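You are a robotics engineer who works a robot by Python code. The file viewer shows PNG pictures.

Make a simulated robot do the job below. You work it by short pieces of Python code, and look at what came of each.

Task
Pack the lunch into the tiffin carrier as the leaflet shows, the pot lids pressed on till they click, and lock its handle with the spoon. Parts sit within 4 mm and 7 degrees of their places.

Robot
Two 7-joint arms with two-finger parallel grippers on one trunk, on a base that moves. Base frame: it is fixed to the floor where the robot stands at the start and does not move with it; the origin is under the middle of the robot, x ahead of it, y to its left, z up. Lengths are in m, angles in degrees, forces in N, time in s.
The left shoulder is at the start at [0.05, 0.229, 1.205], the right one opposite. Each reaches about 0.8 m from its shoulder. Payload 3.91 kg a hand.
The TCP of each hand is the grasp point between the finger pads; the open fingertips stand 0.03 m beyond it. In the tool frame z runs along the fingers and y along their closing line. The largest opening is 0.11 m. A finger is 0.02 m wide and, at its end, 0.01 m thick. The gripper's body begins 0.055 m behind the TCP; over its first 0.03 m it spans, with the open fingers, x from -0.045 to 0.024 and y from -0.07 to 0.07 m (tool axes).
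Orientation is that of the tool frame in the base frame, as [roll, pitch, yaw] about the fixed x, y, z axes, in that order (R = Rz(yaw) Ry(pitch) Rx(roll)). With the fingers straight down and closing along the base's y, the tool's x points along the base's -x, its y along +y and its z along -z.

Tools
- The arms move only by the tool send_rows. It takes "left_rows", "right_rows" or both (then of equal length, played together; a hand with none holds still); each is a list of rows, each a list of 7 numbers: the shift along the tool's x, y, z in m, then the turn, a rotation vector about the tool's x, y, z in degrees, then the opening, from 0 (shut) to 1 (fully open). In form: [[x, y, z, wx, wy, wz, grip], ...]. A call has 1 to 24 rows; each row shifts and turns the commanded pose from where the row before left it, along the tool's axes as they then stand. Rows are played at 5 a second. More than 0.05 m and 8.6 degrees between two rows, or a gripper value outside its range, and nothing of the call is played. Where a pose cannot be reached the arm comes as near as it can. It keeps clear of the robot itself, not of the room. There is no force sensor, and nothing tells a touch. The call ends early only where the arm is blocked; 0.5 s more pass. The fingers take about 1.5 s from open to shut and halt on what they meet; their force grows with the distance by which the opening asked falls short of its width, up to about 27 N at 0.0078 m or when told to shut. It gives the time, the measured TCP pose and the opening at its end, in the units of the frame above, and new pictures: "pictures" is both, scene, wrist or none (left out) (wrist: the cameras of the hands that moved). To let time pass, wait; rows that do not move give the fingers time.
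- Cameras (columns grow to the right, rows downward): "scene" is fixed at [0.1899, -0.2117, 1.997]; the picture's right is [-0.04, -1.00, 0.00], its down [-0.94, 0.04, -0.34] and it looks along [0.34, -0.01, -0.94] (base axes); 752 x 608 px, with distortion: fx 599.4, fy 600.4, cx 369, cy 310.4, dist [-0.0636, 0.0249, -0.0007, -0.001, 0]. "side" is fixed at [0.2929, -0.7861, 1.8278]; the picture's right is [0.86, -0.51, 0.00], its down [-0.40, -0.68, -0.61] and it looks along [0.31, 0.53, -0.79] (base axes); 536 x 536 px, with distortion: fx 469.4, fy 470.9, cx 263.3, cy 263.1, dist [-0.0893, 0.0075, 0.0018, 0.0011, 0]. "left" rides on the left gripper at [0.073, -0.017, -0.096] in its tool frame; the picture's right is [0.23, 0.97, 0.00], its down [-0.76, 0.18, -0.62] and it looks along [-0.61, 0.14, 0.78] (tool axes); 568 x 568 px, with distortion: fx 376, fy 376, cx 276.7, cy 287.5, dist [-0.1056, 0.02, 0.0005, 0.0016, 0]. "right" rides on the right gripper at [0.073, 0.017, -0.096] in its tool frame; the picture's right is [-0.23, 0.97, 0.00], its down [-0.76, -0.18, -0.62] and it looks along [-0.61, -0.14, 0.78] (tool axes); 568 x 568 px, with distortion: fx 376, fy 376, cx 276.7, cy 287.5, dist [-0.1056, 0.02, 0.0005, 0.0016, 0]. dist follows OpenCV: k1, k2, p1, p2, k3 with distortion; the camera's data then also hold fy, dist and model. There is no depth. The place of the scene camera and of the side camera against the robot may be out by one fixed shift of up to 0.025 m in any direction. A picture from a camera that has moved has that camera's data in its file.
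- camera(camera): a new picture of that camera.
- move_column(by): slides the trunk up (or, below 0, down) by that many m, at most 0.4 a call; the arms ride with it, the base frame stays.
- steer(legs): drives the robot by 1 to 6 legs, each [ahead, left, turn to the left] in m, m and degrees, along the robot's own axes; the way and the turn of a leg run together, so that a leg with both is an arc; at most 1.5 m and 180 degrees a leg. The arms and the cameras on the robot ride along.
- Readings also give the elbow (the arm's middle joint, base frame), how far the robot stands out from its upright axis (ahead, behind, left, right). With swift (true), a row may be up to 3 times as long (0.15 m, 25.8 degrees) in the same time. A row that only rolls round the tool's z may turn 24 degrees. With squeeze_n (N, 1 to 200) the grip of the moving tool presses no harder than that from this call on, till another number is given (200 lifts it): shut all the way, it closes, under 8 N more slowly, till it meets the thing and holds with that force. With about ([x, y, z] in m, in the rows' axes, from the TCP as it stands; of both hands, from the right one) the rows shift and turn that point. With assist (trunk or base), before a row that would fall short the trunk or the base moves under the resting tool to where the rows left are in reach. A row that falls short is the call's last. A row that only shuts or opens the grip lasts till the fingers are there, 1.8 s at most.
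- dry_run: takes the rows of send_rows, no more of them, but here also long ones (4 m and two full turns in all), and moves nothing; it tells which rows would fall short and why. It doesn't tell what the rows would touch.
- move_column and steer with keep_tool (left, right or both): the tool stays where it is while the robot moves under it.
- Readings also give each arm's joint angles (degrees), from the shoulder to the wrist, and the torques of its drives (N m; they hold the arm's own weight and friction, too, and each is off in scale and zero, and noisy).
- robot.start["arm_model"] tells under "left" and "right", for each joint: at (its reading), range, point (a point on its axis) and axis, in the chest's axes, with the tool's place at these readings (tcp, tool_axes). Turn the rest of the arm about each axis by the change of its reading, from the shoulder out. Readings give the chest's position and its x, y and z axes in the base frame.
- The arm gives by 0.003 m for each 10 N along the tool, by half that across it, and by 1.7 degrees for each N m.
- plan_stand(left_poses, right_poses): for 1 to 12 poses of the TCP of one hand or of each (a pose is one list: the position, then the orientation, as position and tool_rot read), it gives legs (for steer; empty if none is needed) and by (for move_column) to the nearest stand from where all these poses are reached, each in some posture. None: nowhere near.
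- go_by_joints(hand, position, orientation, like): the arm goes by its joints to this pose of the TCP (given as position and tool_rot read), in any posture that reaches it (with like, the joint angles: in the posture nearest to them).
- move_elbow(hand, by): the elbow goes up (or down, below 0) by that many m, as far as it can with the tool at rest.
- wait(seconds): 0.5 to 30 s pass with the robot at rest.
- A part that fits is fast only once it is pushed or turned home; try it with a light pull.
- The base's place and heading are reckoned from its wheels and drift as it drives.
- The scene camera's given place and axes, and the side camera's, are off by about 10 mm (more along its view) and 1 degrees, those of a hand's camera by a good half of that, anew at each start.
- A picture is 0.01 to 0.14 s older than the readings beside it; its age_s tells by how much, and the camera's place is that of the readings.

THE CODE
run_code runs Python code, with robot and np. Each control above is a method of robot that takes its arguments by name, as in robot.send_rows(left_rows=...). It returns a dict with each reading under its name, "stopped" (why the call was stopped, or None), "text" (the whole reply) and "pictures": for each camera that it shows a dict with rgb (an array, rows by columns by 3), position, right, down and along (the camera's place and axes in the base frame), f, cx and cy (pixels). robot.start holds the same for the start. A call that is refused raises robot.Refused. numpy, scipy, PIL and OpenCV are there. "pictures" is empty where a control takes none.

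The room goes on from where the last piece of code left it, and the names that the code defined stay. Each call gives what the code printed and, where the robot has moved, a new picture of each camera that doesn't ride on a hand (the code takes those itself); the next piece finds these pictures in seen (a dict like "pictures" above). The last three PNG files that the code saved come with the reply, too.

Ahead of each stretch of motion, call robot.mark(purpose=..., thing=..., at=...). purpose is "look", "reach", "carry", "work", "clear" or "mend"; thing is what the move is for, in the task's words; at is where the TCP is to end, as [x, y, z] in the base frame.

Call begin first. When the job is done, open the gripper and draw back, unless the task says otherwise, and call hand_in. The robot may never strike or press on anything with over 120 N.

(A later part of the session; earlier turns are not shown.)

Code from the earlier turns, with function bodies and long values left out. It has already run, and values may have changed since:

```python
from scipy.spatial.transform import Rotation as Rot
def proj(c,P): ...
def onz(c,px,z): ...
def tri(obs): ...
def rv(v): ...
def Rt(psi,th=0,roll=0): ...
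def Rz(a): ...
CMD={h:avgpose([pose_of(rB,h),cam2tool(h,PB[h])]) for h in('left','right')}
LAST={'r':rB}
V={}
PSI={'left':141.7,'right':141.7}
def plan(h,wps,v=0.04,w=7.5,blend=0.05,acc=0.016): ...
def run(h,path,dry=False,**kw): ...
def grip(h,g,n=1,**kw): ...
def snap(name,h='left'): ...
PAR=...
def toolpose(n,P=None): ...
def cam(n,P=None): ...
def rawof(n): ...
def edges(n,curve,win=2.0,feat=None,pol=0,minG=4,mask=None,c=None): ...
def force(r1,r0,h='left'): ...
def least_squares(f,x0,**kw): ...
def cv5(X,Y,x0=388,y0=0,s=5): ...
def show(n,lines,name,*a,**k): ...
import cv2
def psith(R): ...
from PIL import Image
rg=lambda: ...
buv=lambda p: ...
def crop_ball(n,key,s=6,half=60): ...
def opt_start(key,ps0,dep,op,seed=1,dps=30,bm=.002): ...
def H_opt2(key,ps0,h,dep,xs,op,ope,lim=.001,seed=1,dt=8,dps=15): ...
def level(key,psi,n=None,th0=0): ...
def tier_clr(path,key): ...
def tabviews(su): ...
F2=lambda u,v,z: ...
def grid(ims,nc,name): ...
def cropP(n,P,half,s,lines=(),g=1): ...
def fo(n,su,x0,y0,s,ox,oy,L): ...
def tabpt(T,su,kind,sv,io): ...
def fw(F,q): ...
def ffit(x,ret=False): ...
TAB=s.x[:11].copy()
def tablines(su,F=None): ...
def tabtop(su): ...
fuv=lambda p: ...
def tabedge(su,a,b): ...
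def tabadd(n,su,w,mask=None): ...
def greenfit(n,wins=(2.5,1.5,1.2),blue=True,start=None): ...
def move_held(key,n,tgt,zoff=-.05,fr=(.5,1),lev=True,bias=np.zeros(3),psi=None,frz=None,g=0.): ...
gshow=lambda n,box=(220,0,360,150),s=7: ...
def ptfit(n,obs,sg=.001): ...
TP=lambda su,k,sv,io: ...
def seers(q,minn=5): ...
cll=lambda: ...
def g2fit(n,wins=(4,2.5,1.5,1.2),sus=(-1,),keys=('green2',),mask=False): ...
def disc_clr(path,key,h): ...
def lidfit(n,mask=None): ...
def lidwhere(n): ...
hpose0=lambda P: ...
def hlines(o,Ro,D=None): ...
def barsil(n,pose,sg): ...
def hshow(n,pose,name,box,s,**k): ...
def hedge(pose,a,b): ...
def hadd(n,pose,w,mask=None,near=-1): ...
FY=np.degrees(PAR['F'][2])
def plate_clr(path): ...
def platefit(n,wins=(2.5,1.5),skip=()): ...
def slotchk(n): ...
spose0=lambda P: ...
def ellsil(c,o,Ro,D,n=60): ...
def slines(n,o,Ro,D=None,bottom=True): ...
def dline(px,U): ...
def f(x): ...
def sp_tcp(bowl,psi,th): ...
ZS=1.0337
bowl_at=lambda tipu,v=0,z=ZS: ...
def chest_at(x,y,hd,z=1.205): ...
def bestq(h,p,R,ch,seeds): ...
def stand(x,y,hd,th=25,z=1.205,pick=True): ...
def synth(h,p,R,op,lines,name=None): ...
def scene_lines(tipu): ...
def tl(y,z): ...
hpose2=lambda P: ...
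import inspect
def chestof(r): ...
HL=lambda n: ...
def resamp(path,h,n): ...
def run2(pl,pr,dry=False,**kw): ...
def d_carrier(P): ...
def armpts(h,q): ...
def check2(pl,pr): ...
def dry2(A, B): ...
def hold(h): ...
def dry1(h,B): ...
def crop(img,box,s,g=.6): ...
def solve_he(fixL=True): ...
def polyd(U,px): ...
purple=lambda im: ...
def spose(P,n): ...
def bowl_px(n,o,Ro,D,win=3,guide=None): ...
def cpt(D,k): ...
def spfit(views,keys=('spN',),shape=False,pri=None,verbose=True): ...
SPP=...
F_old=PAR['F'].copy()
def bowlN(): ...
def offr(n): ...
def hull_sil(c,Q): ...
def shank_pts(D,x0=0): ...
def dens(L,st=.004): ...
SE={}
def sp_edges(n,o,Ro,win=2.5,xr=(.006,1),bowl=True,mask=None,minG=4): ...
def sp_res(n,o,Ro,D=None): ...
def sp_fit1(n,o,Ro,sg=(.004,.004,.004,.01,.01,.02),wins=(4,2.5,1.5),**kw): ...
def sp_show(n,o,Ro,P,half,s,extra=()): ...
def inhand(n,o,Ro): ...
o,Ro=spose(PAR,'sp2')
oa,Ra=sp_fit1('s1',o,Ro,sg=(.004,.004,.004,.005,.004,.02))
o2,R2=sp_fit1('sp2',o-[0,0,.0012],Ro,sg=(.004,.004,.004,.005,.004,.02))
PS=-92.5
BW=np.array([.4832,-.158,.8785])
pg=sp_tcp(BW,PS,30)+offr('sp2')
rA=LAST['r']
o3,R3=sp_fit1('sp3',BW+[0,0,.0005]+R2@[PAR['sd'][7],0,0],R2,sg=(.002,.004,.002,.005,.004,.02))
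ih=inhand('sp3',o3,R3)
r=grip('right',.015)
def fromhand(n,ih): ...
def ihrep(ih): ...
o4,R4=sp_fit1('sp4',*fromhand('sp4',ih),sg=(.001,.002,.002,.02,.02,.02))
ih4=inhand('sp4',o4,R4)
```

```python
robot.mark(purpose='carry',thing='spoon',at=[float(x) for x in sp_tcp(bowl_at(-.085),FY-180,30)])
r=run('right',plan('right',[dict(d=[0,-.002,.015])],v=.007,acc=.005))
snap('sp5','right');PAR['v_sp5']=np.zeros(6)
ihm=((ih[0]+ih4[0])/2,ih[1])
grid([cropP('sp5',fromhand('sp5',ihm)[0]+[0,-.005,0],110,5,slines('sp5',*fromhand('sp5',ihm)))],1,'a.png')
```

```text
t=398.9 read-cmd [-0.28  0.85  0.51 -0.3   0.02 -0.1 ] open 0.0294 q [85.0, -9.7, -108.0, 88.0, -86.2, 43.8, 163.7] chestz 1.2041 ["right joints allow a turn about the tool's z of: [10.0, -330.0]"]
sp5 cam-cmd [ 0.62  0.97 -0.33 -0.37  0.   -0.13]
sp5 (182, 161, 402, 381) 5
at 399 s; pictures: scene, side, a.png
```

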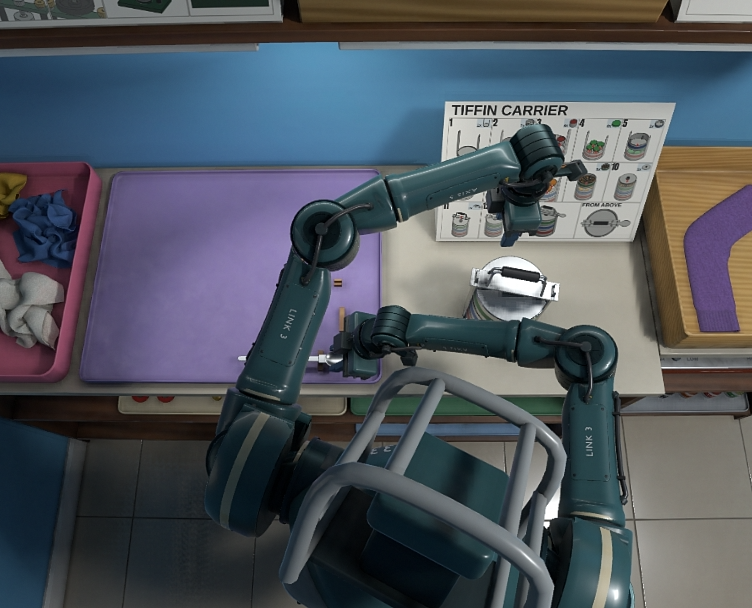

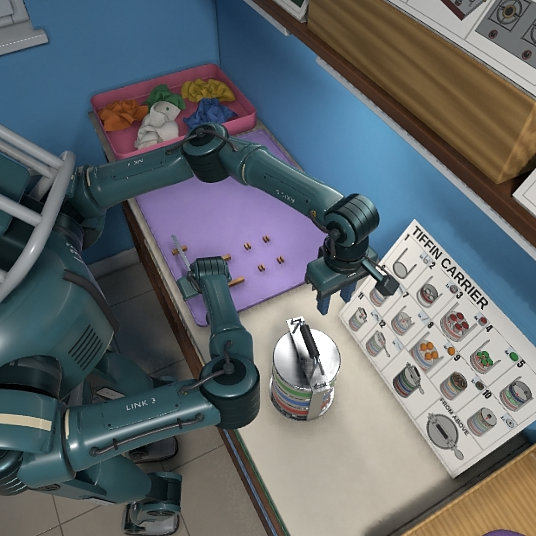

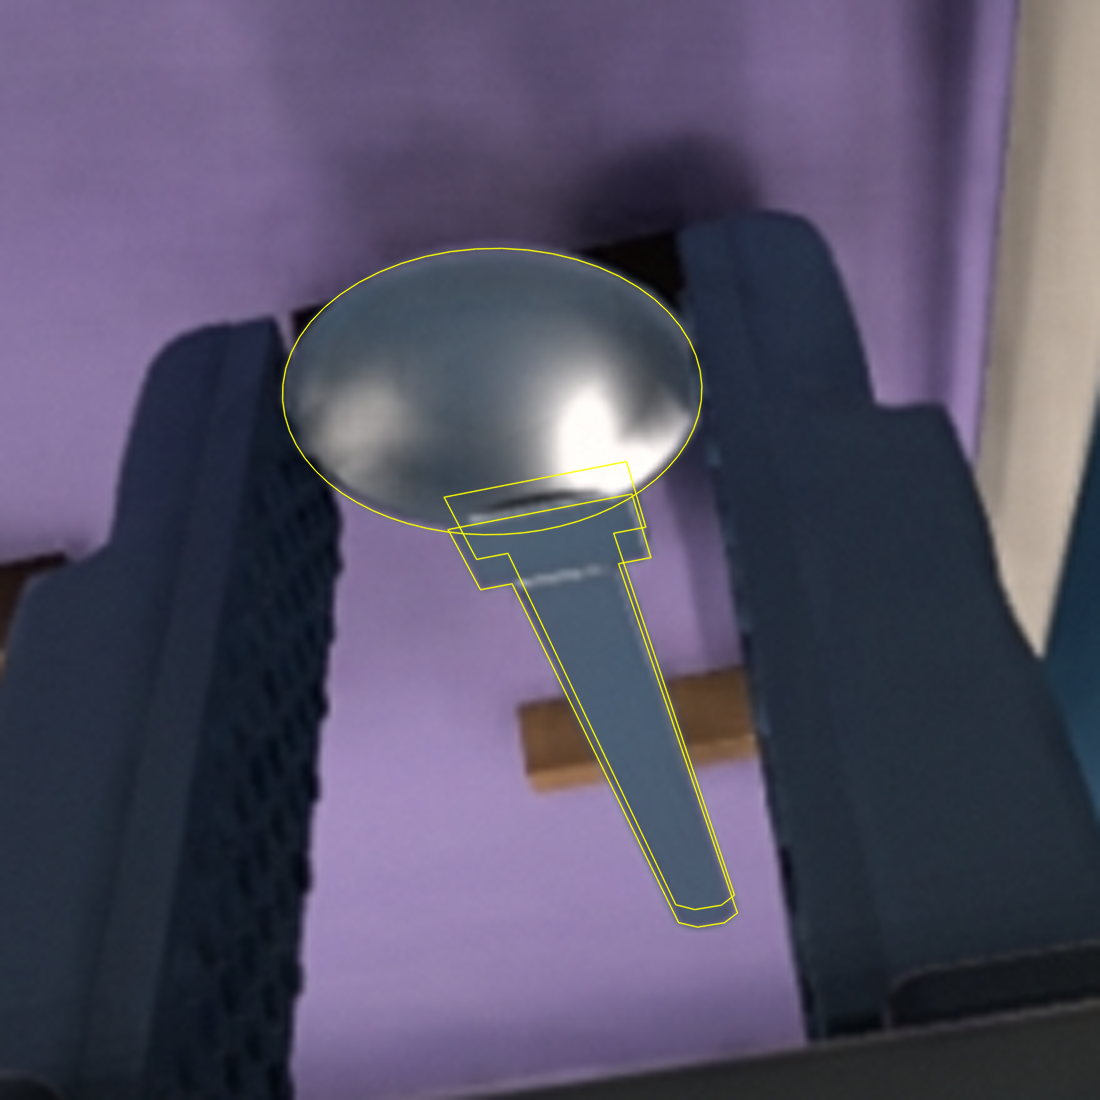

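```python
IH=ihm;D_=PAR['sd']
FR=F_old+[.0003,-.006,0];FL=F_old+[0,-.002,0];PAR['F']=FL.copy()
def spoonpts(ih):
    D=PAR['sd'];return np.array([[x,y,-.0015] for x in np.linspace(-.054,D[0],40) for y in(-.005,.005)])@ih[1].T+ih[0]
def tcp_for_tip(F,tipuvz,ih,dyaw=0,dpitch=0,roll=0):
    # pose of the TCP that puts the spoon's tip (mid-plane) at u,v,z, level and along +u
    Rs=Rz(np.degrees(F[2])+dyaw)@rv(np.radians([0,-dpitch,0]))@rv(np.radians([roll,0,0]));R=Rs@ih[1].T;tip=ih[0]+ih[1]@[PAR['sd'][0],0,-PAR['sd'][4]/2]
    ps,th,ro=psith(R);ps+=360*round((PSI['right']-ps)/360);return dict(p=fw(F,tipuvz)-R@tip,psi=ps,th=th,ro=ro)
W0=tcp_for_tip(FR,[-.090,0,ZS],IH);print(W0)
pr=plan('right',[dict(p=[.47,-.20,.945],b=.03),dict(p=[.395,-.36,.96],psi=-92,b=.12),dict(p=[.395,-.68,1.03],psi=-97,b=.12),dict(p=W0['p']+[-.045,-.022,.002],psi=W0['psi'],th=W0['th'],ro=W0['ro'],b=.04),dict(W0,v=.02)],v=.04,w=8,acc=.012)
n=len(pr);print(n)
OBS_P=fw(FL,[0,-.06,1.068])
pl0=plan('left',[dict(p=OBS_P+[0.003,0,.04],psi=FY+255,th=8,g=0.005),dict(p=OBS_P,psi=FY+270,th=13,g=0)],v=.04,w=7.5,acc=.016)
pl=np.vstack([np.repeat(hold('left'),n-len(pl0),0),pl0]);print(len(pl0))
check2(pl,pr)
print('spoon clr',[round(1000*d_carrier(spoonpts(IH)@Rt(*k[3:6]).T+k[:3])) for k in pr])
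dry2(pl,pr)
```

```text
{'p': array([ 0.50156562, -0.76697073,  1.05600678]), 'psi': np.float64(-103.75142940180808), 'th': np.float64(30.033288893382792), 'ro': np.float64(-0.23140246720173357)}
20
12
rows 20 err 0.0 minmargin [ 61.  11.  38.  25.  90.  16. 124.] end [ 100.  -12. -109.   27.  -58.   98.   48.]
rows 20 err 0.0 minmargin [68. 16. 36. 19. 77. 28.  6.] end [ 100.   49. -105.   60.  -50.   87.   88.]
0 [ 0.479 -0.181  0.925] [-92.  30.] [  86.   -7. -107.   91.  -86.   44.  164.] car L/R/Rarm [ 26. 116. 136.] arm-arm 222 Rhand-Larm 177 elb [ 0.39 -0.55  1.18]
3 [ 0.437 -0.27   0.952] [-92.  30.] [  92.   10. -109.  111.  -87.   43.  165.] car L/R/Rarm [ 26.  88. 137.] arm-arm 234 Rhand-Larm 191 elb [ 0.35 -0.64  1.21]
6 [ 0.4   -0.382  0.966] [-93.  30.] [  96.   34. -111.  124.  -82.   45.  152.] car L/R/Rarm [ 26.  54. 114.] arm-arm 252 Rhand-Larm 211 elb [ 0.27 -0.73  1.22]
9 [ 0.395 -0.499  0.99 ] [-94.  30.] [  99.   55. -110.  122.  -69.   55.  128.] car L/R/Rarm [ 23.  59. 122.] arm-arm 280 Rhand-Larm 236 elb [ 0.16 -0.78  1.23]
12 [ 0.395 -0.616  1.016] [-96.  30.] [ 101.   67. -108.  111.  -60.   70.  108.] car L/R/Rarm [ 23. 117. 179.] arm-arm 320 Rhand-Larm 266 elb [ 0.1  -0.79  1.23]
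15 [ 0.423 -0.729  1.042] [-100.   30.] [ 102.   65. -107.   87.  -54.   82.   94.] car L/R/Rarm [ 29. 177. 252.] arm-arm 358 Rhand-Larm 309 elb [ 0.11 -0.79  1.23]
18 [ 0.491 -0.772  1.056] [-104.   30.] [ 100.   51. -105.   62.  -51.   87.   88.] car L/R/Rarm [ 14. 197. 273.] arm-arm 350 Rhand-Larm 300 elb [ 0.18 -0.77  1.24]
19 [ 0.502 -0.767  1.056] [-104.   30.] [ 100.   49. -105.   60.  -50.   87.   88.] car L/R/Rarm [  7. 189. 266.] arm-arm 340 Rhand-Larm 291 elb [ 0.19 -0.77  1.24]
spoon clr [228, 213, 193, 172, 152, 135, 120, 109, 103, 101, 97, 93, 88, 78, 63, 53, 48, 34, 23, 16]
every row is in reach
at 399 s; pictures: scene, side
```

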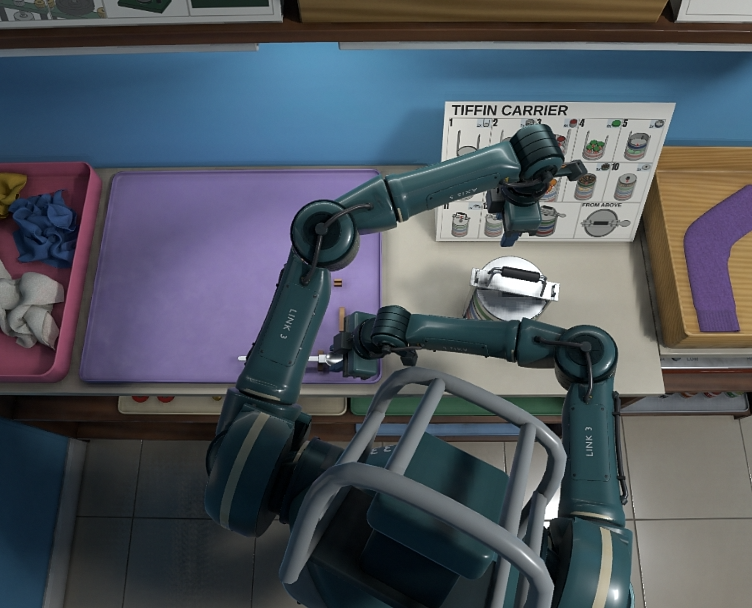

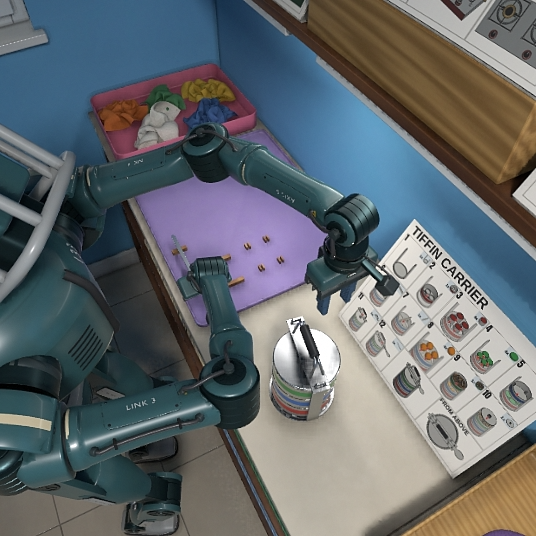

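```python
s=robot.camera(camera='scene')['pictures']['scene']
for z in(.86,.9,.93,.96,1.0): print(z,onz(cam('xr0'),np.array([[188,349]]),z).round(3),onz(cam('xr0'),np.array([[196,307]]),z).round(3),onz(cam('scene'),np.array([[683,333]]),z).round(3))
Image.fromarray(crop(s['rgb'],(600,120,752,420),4,1)).save('a.png')
```

```text
0.86 [[ 0.547 -0.902  0.86 ]] [[ 0.488 -0.825  0.86 ]] [[ 0.518 -0.856  0.86 ]]
0.9 [[ 0.52  -0.864  0.9  ]] [[ 0.466 -0.794  0.9  ]] [[ 0.506 -0.834  0.9  ]]
0.93 [[ 0.5   -0.836  0.93 ]] [[ 0.45  -0.772  0.93 ]] [[ 0.497 -0.818  0.93 ]]
0.96 [[ 0.479 -0.807  0.96 ]] [[ 0.434 -0.749  0.96 ]] [[ 0.488 -0.801  0.96 ]]
1.0 [[ 0.452 -0.769  1.   ]] [[ 0.412 -0.718  1.   ]] [[ 0.476 -0.779  1.   ]]
at 399 s; pictures: a.png
```

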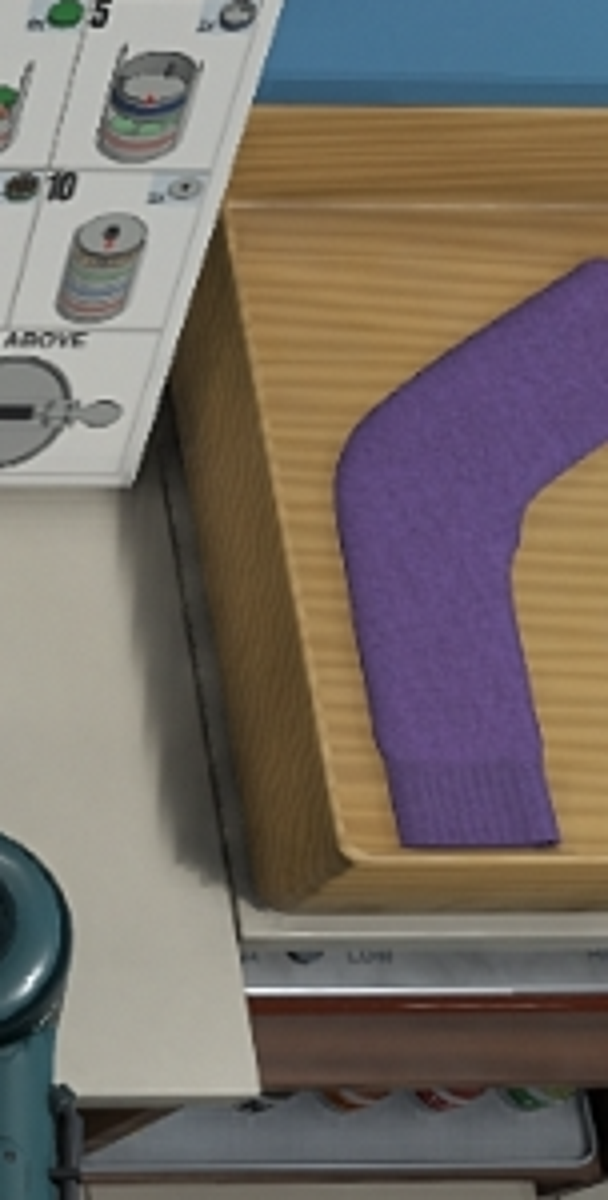

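```python
robot.mark(purpose='carry',thing='spoon',at=[float(x) for x in W0['p']])
r=run2(pl,pr)
def both(k):
    snap('R'+k,'right');PAR['v_R'+k]=np.zeros(6);snap('L'+k,'left');PAR['v_L'+k]=np.zeros(6)
both('1')
o,Ro=fromhand('R1',IH)
show('R1',slines('R1',o,Ro)+tablines(1,FR)+tablines(-1,FR),'a.png',(0,0,568,568),2);dFL=np.r_[FL[:2]-FR[:2],0];show('L1',tablines(1,FL)+tablines(-1,FL)+slines('L1',o+dFL,Ro),'b.png',(0,0,568,568),2)
```

```text
left t=403.5 read-cmd [ 0.88 -1.19  0.9  -0.05  0.22 -0.06] open 0.0001 q [97.4, -12.3, -97.5, 24.5, -68.9, 101.7, 47.8] chestz 1.2002
right t=403.5 read-cmd [ 0.43  2.47 -2.61  0.08  0.04  0.09] open 0.0294 q [99.7, 49.2, -104.5, 61.0, -50.9, 87.0, 89.1] chestz 1.2002
["left joints allow a turn about the tool's z of: [220.0, -120.0]", "right joints allow a turn about the tool's z of: [90.0, -260.0]"]
R1 cam-cmd [-0.03  2.28 -4.06 -0.08 -0.03  0.04]
L1 cam-cmd [ 1.41 -1.3   0.19 -0.05  0.19 -0.19]
at 403 s; pictures: scene, side, a.png, b.png
```

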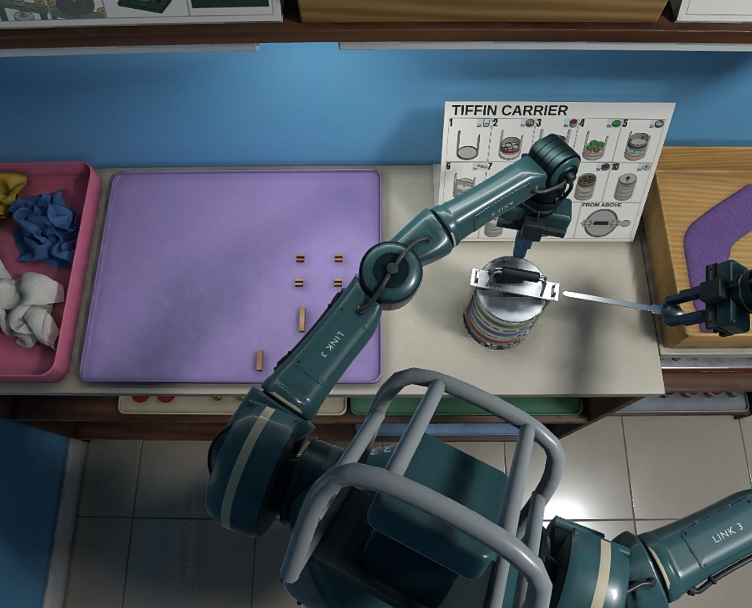

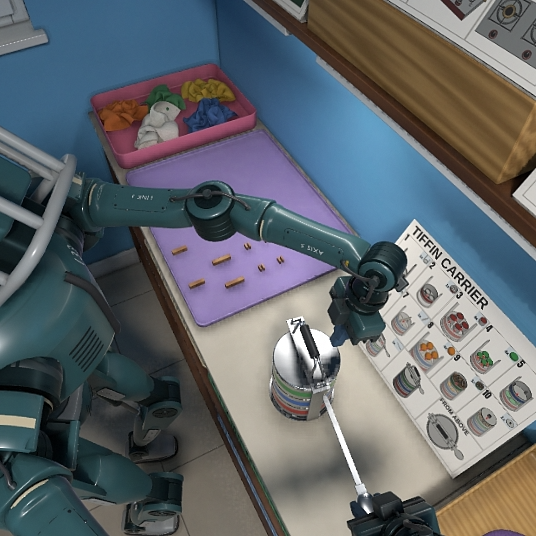

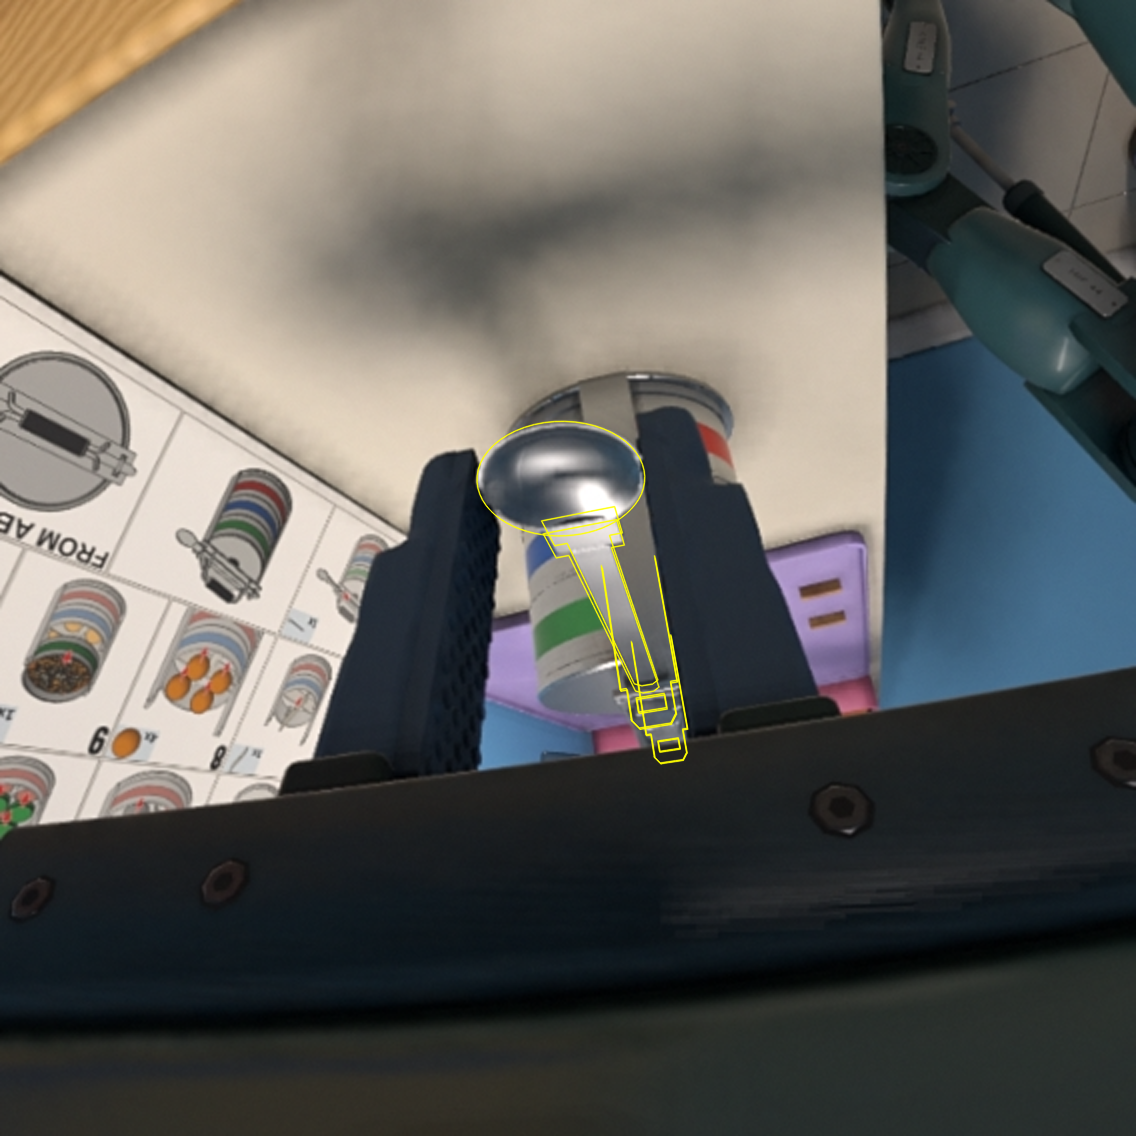

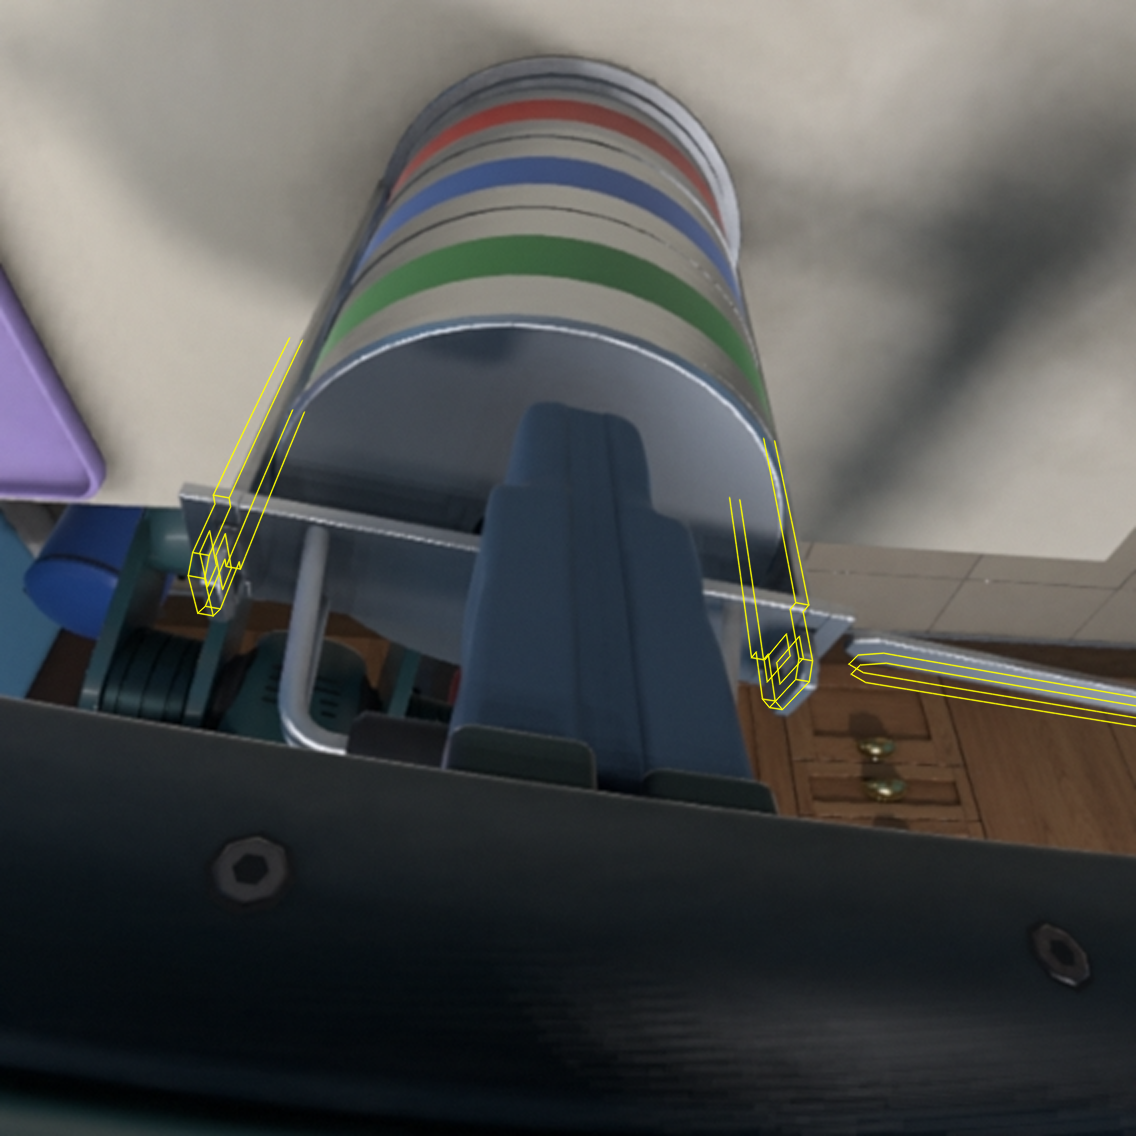

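```python
grid([crop(rawof('L1'),(350,270,470,380),9,.7)],1,'a.png')
grid([crop(rawof('L1'),(75,225,185,335),10,.7)],1,'b.png')
grid([crop(rawof('R1'),(285,310,365,390),14,.8)],1,'c.png')
for n,F in(('L1',FL),('R1',FR)):
    c=cam(n);print(n,fuv(c['position']),{k:proj(c,fw(F,q)[None])[0].round(1) for k,q in dict(pl_r_near=[-.0776,-.0168,1.029],pl_r_far=[-.0776,.0168,1.029],pl_l_near=[.0776,-.0168,1.029],pl_l_far=[.0776,.0168,1.029]).items()})
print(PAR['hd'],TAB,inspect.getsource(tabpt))
```

```text
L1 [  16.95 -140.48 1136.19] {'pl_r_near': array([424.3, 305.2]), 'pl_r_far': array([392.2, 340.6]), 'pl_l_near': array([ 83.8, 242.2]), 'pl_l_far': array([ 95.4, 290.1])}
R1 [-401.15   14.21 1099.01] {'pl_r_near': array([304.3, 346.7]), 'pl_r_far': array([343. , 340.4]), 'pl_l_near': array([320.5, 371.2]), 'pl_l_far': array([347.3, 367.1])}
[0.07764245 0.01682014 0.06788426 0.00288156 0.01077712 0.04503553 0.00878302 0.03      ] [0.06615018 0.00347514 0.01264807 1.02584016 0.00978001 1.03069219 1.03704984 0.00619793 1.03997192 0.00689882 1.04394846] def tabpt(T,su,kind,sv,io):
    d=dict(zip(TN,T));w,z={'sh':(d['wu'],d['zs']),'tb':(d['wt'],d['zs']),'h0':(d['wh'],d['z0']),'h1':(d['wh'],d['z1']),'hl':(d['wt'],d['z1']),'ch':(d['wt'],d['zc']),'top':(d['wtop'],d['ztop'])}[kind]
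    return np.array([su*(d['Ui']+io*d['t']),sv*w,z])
at 403 s; pictures: a.png, b.png, c.png
```

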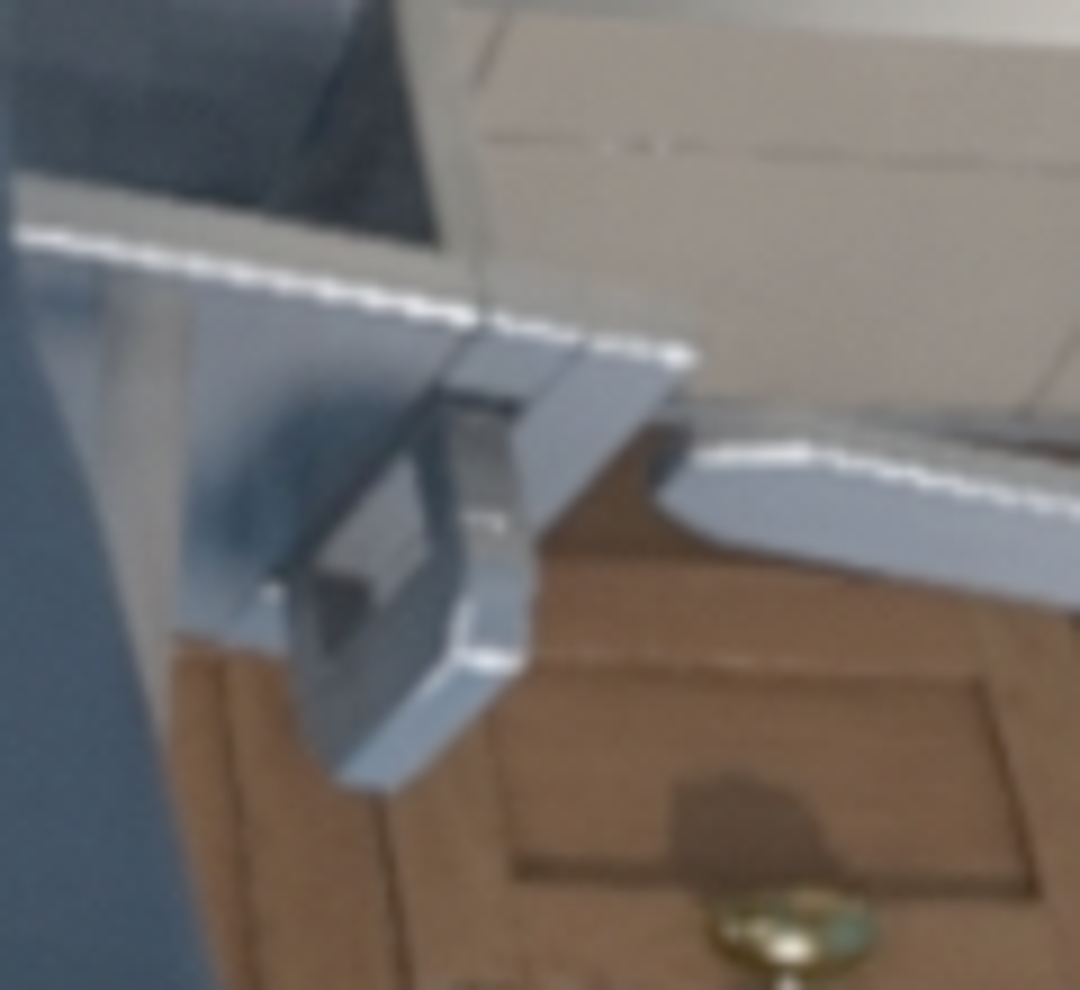

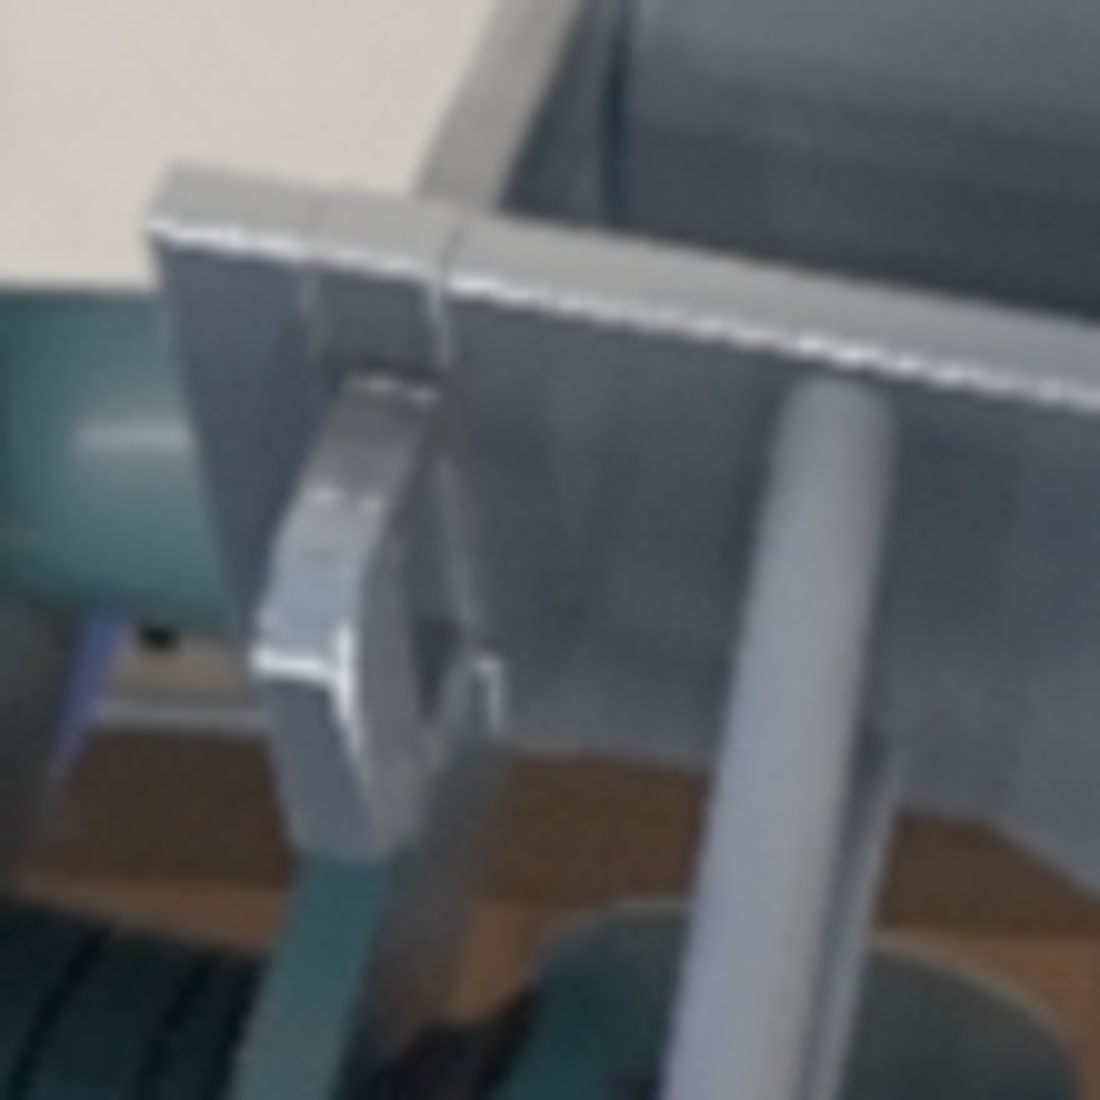

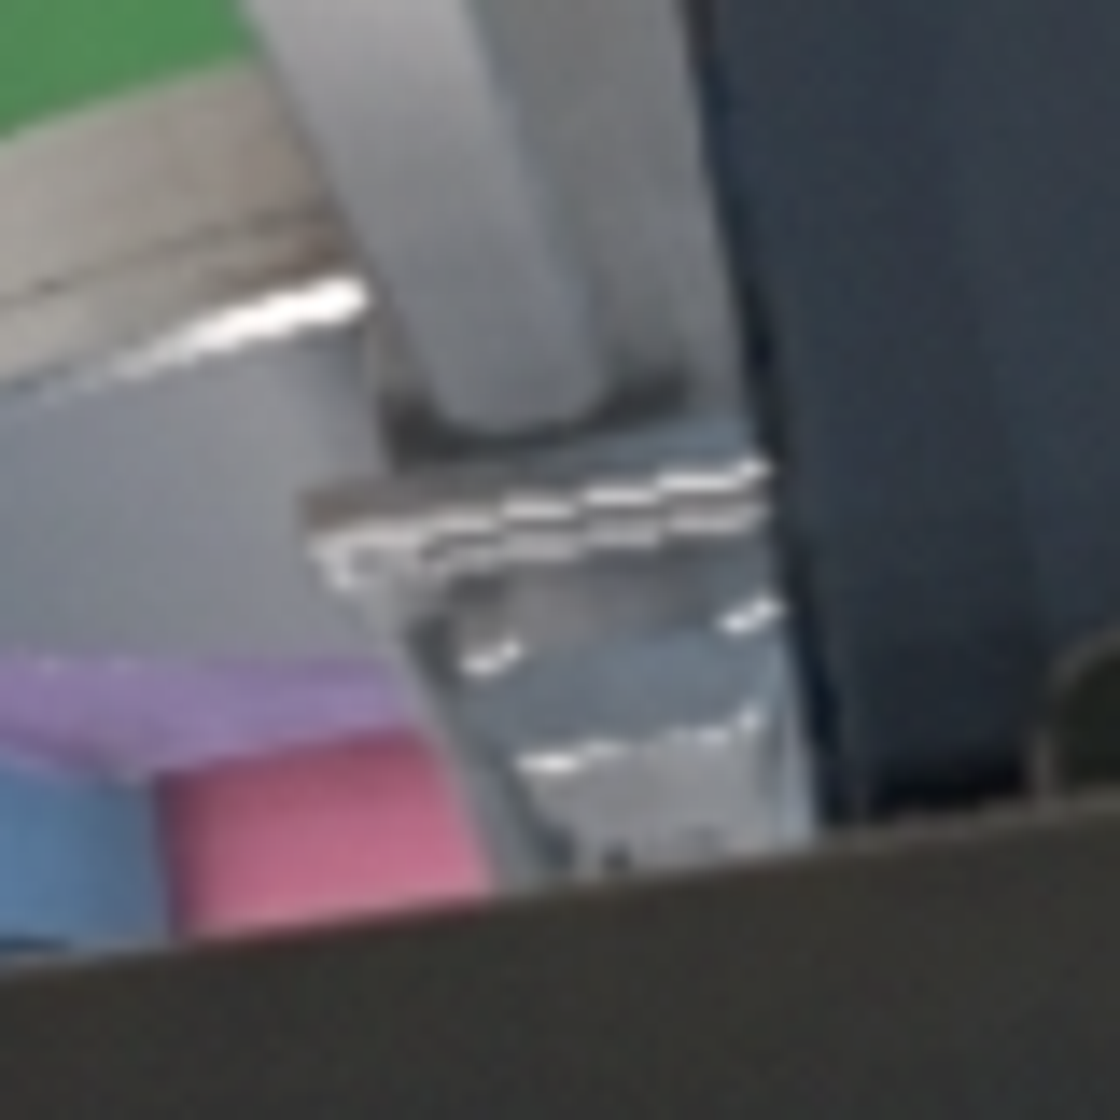

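```python
PAR['F']=FR.copy()
def vfit(n,obs,sg=(.004,.004,.003,.004,.004,.006),x0=None):
    cen=fw(PAR['F'],[0,0,1.03]);p0=V[n].get('base',None) or (toolpose(n),V[n]['base'])[1]
    def tv(x): return np.r_[x[:3]+(rv(x[3:])-np.eye(3))@(p0[0]-cen),x[3:]]
    def f(x):
        P=dict(PAR);P['v_'+n]=tv(x);c=cam(n,P);return np.r_[np.concatenate([(proj(c,np.asarray(q)[None])[0]-px)/.5 for q,px in obs]),x/np.array(sg)]
    s=least_squares(f,np.zeros(6),x_scale=.002,loss='soft_l1',f_scale=1.5);PAR['v_'+n]=tv(s.x);print(n,'view',(s.x[:3]*1000).round(1),np.degrees(s.x[3:]).round(2),'res',(s.fun[:-6]*.5).round(1))
a=lambda X,Y:cv5(X,Y,350,270,9);b=lambda X,Y:cv5(X,Y,75,225,10);c_=lambda X,Y:cv5(X,Y,285,310,14);PLT=lambda su,sv,z=1.029:fw(PAR['F'],[su*.0776,sv*.0168,z])
LOBS=lambda:[(PLT(-1,-1),a(695,357)),(TP(-1,'top',-1,1),a(526,660)),(TP(-1,'top',-1,0),a(455,655)),(TP(-1,'top',1,0),a(335,783)),(TP(-1,'top',1,1),a(392,793)),
 (TP(-1,'h0',-1,0),a(412,452)),(TP(-1,'h1',-1,0),a(430,555)),(TP(-1,'h0',1,0),a(315,565)),(TP(-1,'h1',1,0),a(328,660)),
 (PLT(1,-1),b(148,226)),(PLT(1,-1,1.026),b(175,165)),(TP(1,'top',-1,1),b(252,660)),(TP(1,'top',-1,0),b(345,672)),(TP(1,'top',1,1),b(300,850)),(TP(1,'top',1,0),b(385,857))]
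vfit('L1',LOBS())
vfit('R1',[(PLT(-1,-1),c_(310,548)),(PLT(-1,-1,1.026),c_(300,492)),(TP(-1,'top',-1,1),c_(520,766)),(TP(-1,'top',1,1),c_(762,715)),(TP(-1,'hl',-1,1),c_(463,668)),(TP(-1,'hl',1,1),c_(780,603))],sg=(.002,.002,.003,.003,.003,.004))
P,e=tri([(cam('L1'),np.array([a(672,477)])),(cam('R1'),np.array([c_(525,430)]))]);print('tip top',fuv(P),e)
o,Ro=fromhand('R1',IH);print('pred tip top',fuv(o+Ro@[D_[0],0,0]),'shoulder',fuv(o))
show('L1',tablines(1)+tablines(-1)+slines('L1',o,Ro),'a.png',(340,270,568,400),5);show('R1',slines('R1',o,Ro)+tablines(1)+tablines(-1),'b.png',(230,180,380,390),5)
```

```text
L1 view [ 2.7 -2.  -0.1] [0.09 0.05 0.08] res [ 0.1 -0.5 -1.1  0.6  0.1  0.1  0.2 -0.4  0.3 -0.5  0.2 -0.   0.1 -0.5 -0.2  0.4 -0.1  0.5  0.9 -1.1  0.7  0.1  0.2  0.3 -0.9  0.6 -0.2 -0.3 -1.1  0.3]
R1 view [ 2.4  0.1 -1.2] [ 0.04  0.09 -0.02] res [ 0.4 -1.2  0.6 -0.6  0.3  0.1 -1.1  1.2 -0.2 -0.2 -0.5  0.8]
tip top [ -84.86   -2.71 1026.52] [array([[ 0., -0.]]), array([[0., 0.]])]
pred tip top [ -87.77   -1.93 1031.77] shoulder [-243.39   -2.   1031.73]
at 403 s; pictures: a.png, b.png
```

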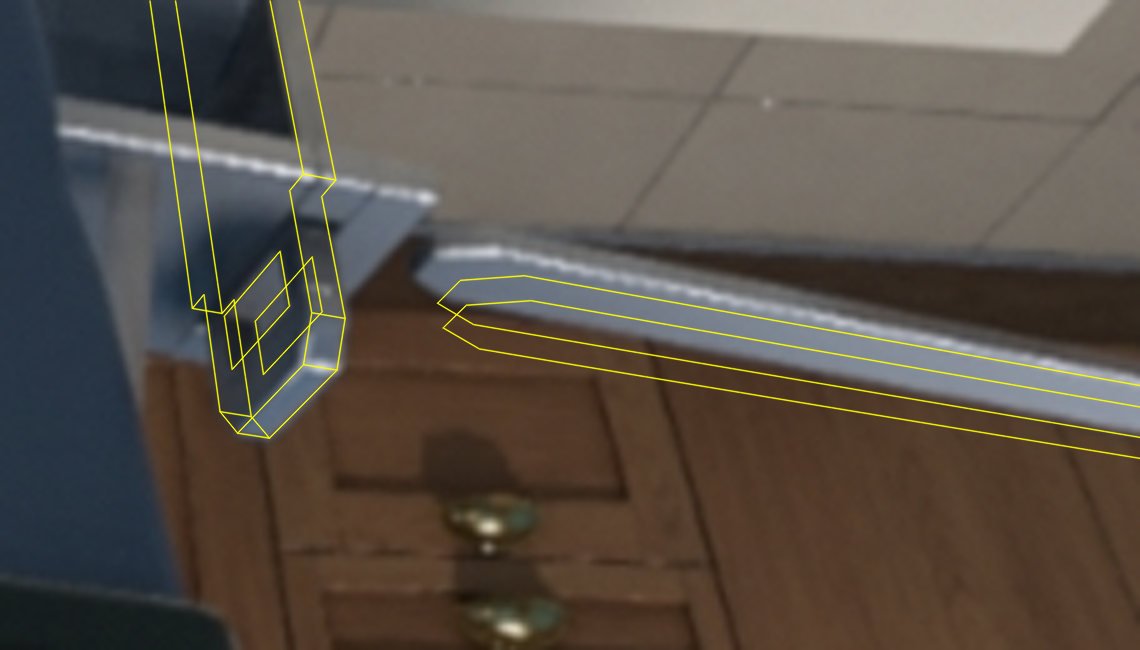

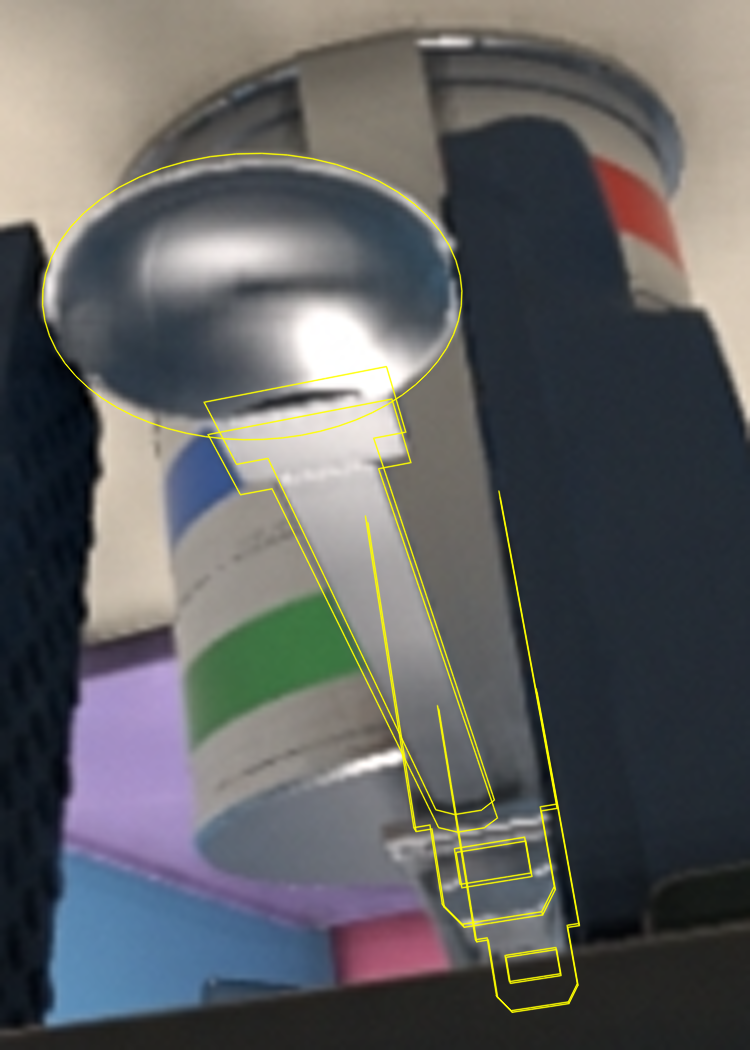

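```python
both('1b')
for s_ in 'RL':
    V[s_+'1b']['base']=V[s_+'1']['base'];PAR['v_'+s_+'1b']=PAR['v_'+s_+'1'].copy()
grid([crop(rawof(n),(395,295,475,355),7,.7) for n in('L1','L1b')]+[crop(rawof(n),(285,315,365,375),7,.8) for n in('R1','R1b')],2,'a.png')
print(V['L1']['raw'].get('age_s'),V['L1b']['raw'].get('age_s'))
```

```text
R1b cam-cmd [-0.03  2.28 -4.06 -0.08 -0.03  0.04]
L1b cam-cmd [ 1.41 -1.3   0.19 -0.05  0.19 -0.19]
0.042 0.042
at 403 s; pictures: a.png
```

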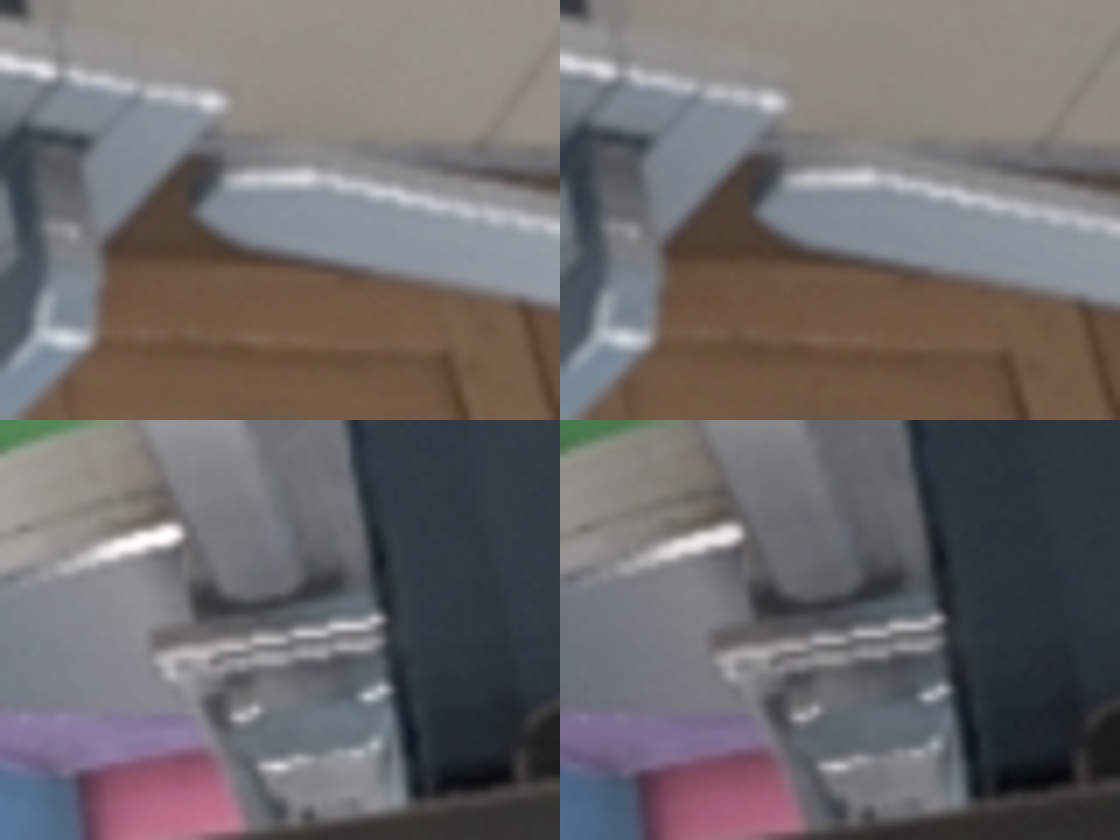

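```python
D_=PAR['sd']
def spt(k):
    D=PAR['sd'];return np.array({'tip':[D[0],0,0],'tip-':[D[0],-D[6],0],'tip+':[D[0],D[6],0],'tp-':[D[0]-D[5],-D[1],0],'tp+':[D[0]-D[5],D[1],0]}.get(k) or cpt(D,k))
def jfit(k,Robs,Lsp,Rsp,Lln,ihprior,sgb=(.0006,.0004,.0006),sgr=(.015,.03,.01),vsg=(.003,.004,.003,.003,.003,.004),Rln=()):
    nL,nR='L'+k,'R'+k;cen=fw(PAR['F'],[0,0,1.03]);toolpose(nR);p0=V[nR]['base'];bc=np.array([-PAR['sd'][7],0,0]);cL=cam(nL)
    tv=lambda x:np.r_[x[:3]+(rv(x[3:])-np.eye(3))@(p0[0]-cen),x[3:]]
    def un(x):
        P=dict(PAR);P['v_'+nR]=tv(x[:6]);p,R=toolpose(nR,P);Ri=ihprior[1]@rv(x[9:12]);oi=ihprior[0]+ihprior[1]@(bc+x[6:9])-Ri@bc;return P,(oi,Ri),p+R@oi,R@Ri
    def f(x):
        P,ih,o,Ro=un(x);cR=cam(nR,P);T=lambda q:np.atleast_2d(q)@Ro.T+o;r=[x[:6]/np.array(vsg),x[6:9]/np.array(sgb),x[9:]/np.array(sgr)]
        r+=[(proj(cR,np.asarray(q)[None])[0]-px)/.6 for q,px in Robs]
        r+=[(proj(cL,T(spt(q)))[0]-px)/.5 for q,px in Lsp]+[(proj(cR,T(spt(q)))[0]-px)/.5 for q,px in Rsp]
        for c,LL in((cL,Lln),(cR,Rln)):
            for (y,z),px in LL: r.append(polyd(proj(c,T([[t,y,z] for t in np.linspace(-.01,.16,30)])),np.atleast_2d(px))/.4)
        return np.concatenate(r)
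    s=least_squares(f,np.zeros(12),x_scale=.002,loss='soft_l1',f_scale=1.5);P,ih,o,Ro=un(s.x);PAR['v_'+nR]=P['v_'+nR]
    print('Rview',(s.x[:3]*1000).round(1),np.degrees(s.x[3:6]).round(2),'inhand d',(s.x[6:9]*1000).round(2),np.degrees(s.x[9:]).round(2));print('res',(s.fun[12:]*.5).round(1))
    rep(o,Ro);return ih,o,Ro
def rep(o,Ro):
    D=PAR['sd'];m=lambda x:fuv(o+Ro@[x,0,-D[4]/2]);e=Rot.from_matrix(Rz(-np.degrees(PAR['F'][2]))@Ro).as_euler('ZYX',degrees=True)
    t,sh=m(D[0]),m(0);at=lambda u:(sh+(t-sh)*(u-sh[0])/(t[0]-sh[0]))[1:].round(2)
    print('mid-plane tip',t,'shoulder',sh,'yaw,pitch(down+),roll',e.round(2),'| line at near hole',at(-67.9),'far hole',at(67.9))
r5=lambda X,Y:cv5(X,Y,230,180,5);l5=lambda X,Y:cv5(X,Y,340,270,5)
Robs1=[(PLT(-1,-1),c_(310,548)),(PLT(-1,-1,1.026),c_(300,492)),(TP(-1,'top',-1,1),c_(520,766)),(TP(-1,'top',1,1),c_(762,715)),(TP(-1,'hl',-1,1),c_(463,668)),(TP(-1,'hl',1,1),c_(780,603))]
IH1,o1,Ro1=jfit('1',Robs1,[('tip-',a(690,457)),('tip+',a(655,497)),('tp-',a(808,450))],[('tip',c_(525,430)),('shT-',r5(243,485)),('shT+',r5(406,455))],
  [((-D_[1],0),[a(1075,513),l5(800,304),l5(1040,362)]),((D_[1],0),[a(1075,610),l5(800,362),l5(1130,431)])],IH)
show('L1',tablines(1)+tablines(-1)+slines('L1',o1,Ro1),'a.png',(340,270,568,400),5);show('R1',slines('R1',o1,Ro1)+tablines(1)+tablines(-1),'b.png',(230,180,380,390),5)
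```

```text
Rview [ 3.1  2.7 -1.6] [0.11 0.03 0.08] inhand d [ 0.27  0.05 -0.18] [-0.2   1.36 -0.19]
res [ 0.3 -1.   0.4 -0.5  0.3  0.2 -0.8  1.1 -0.1 -0.1 -0.2  0.7  0.3 -0.1 -0.3  0.1  0.  -0.   0.1 -0.  -0.9  0.2  0.5 -0.3  1.2 -1.7  0.6  0.2 -1.4 -0.1]
mid-plane tip [ -84.89   -2.74 1025.06] shoulder [-240.47   -2.56 1028.5 ] yaw,pitch(down+),roll [-0.07  1.27 -0.14] | line at near hole [  -2.76 1024.68] far hole [  -2.92 1021.68]
at 403 s; pictures: a.png, b.png
```

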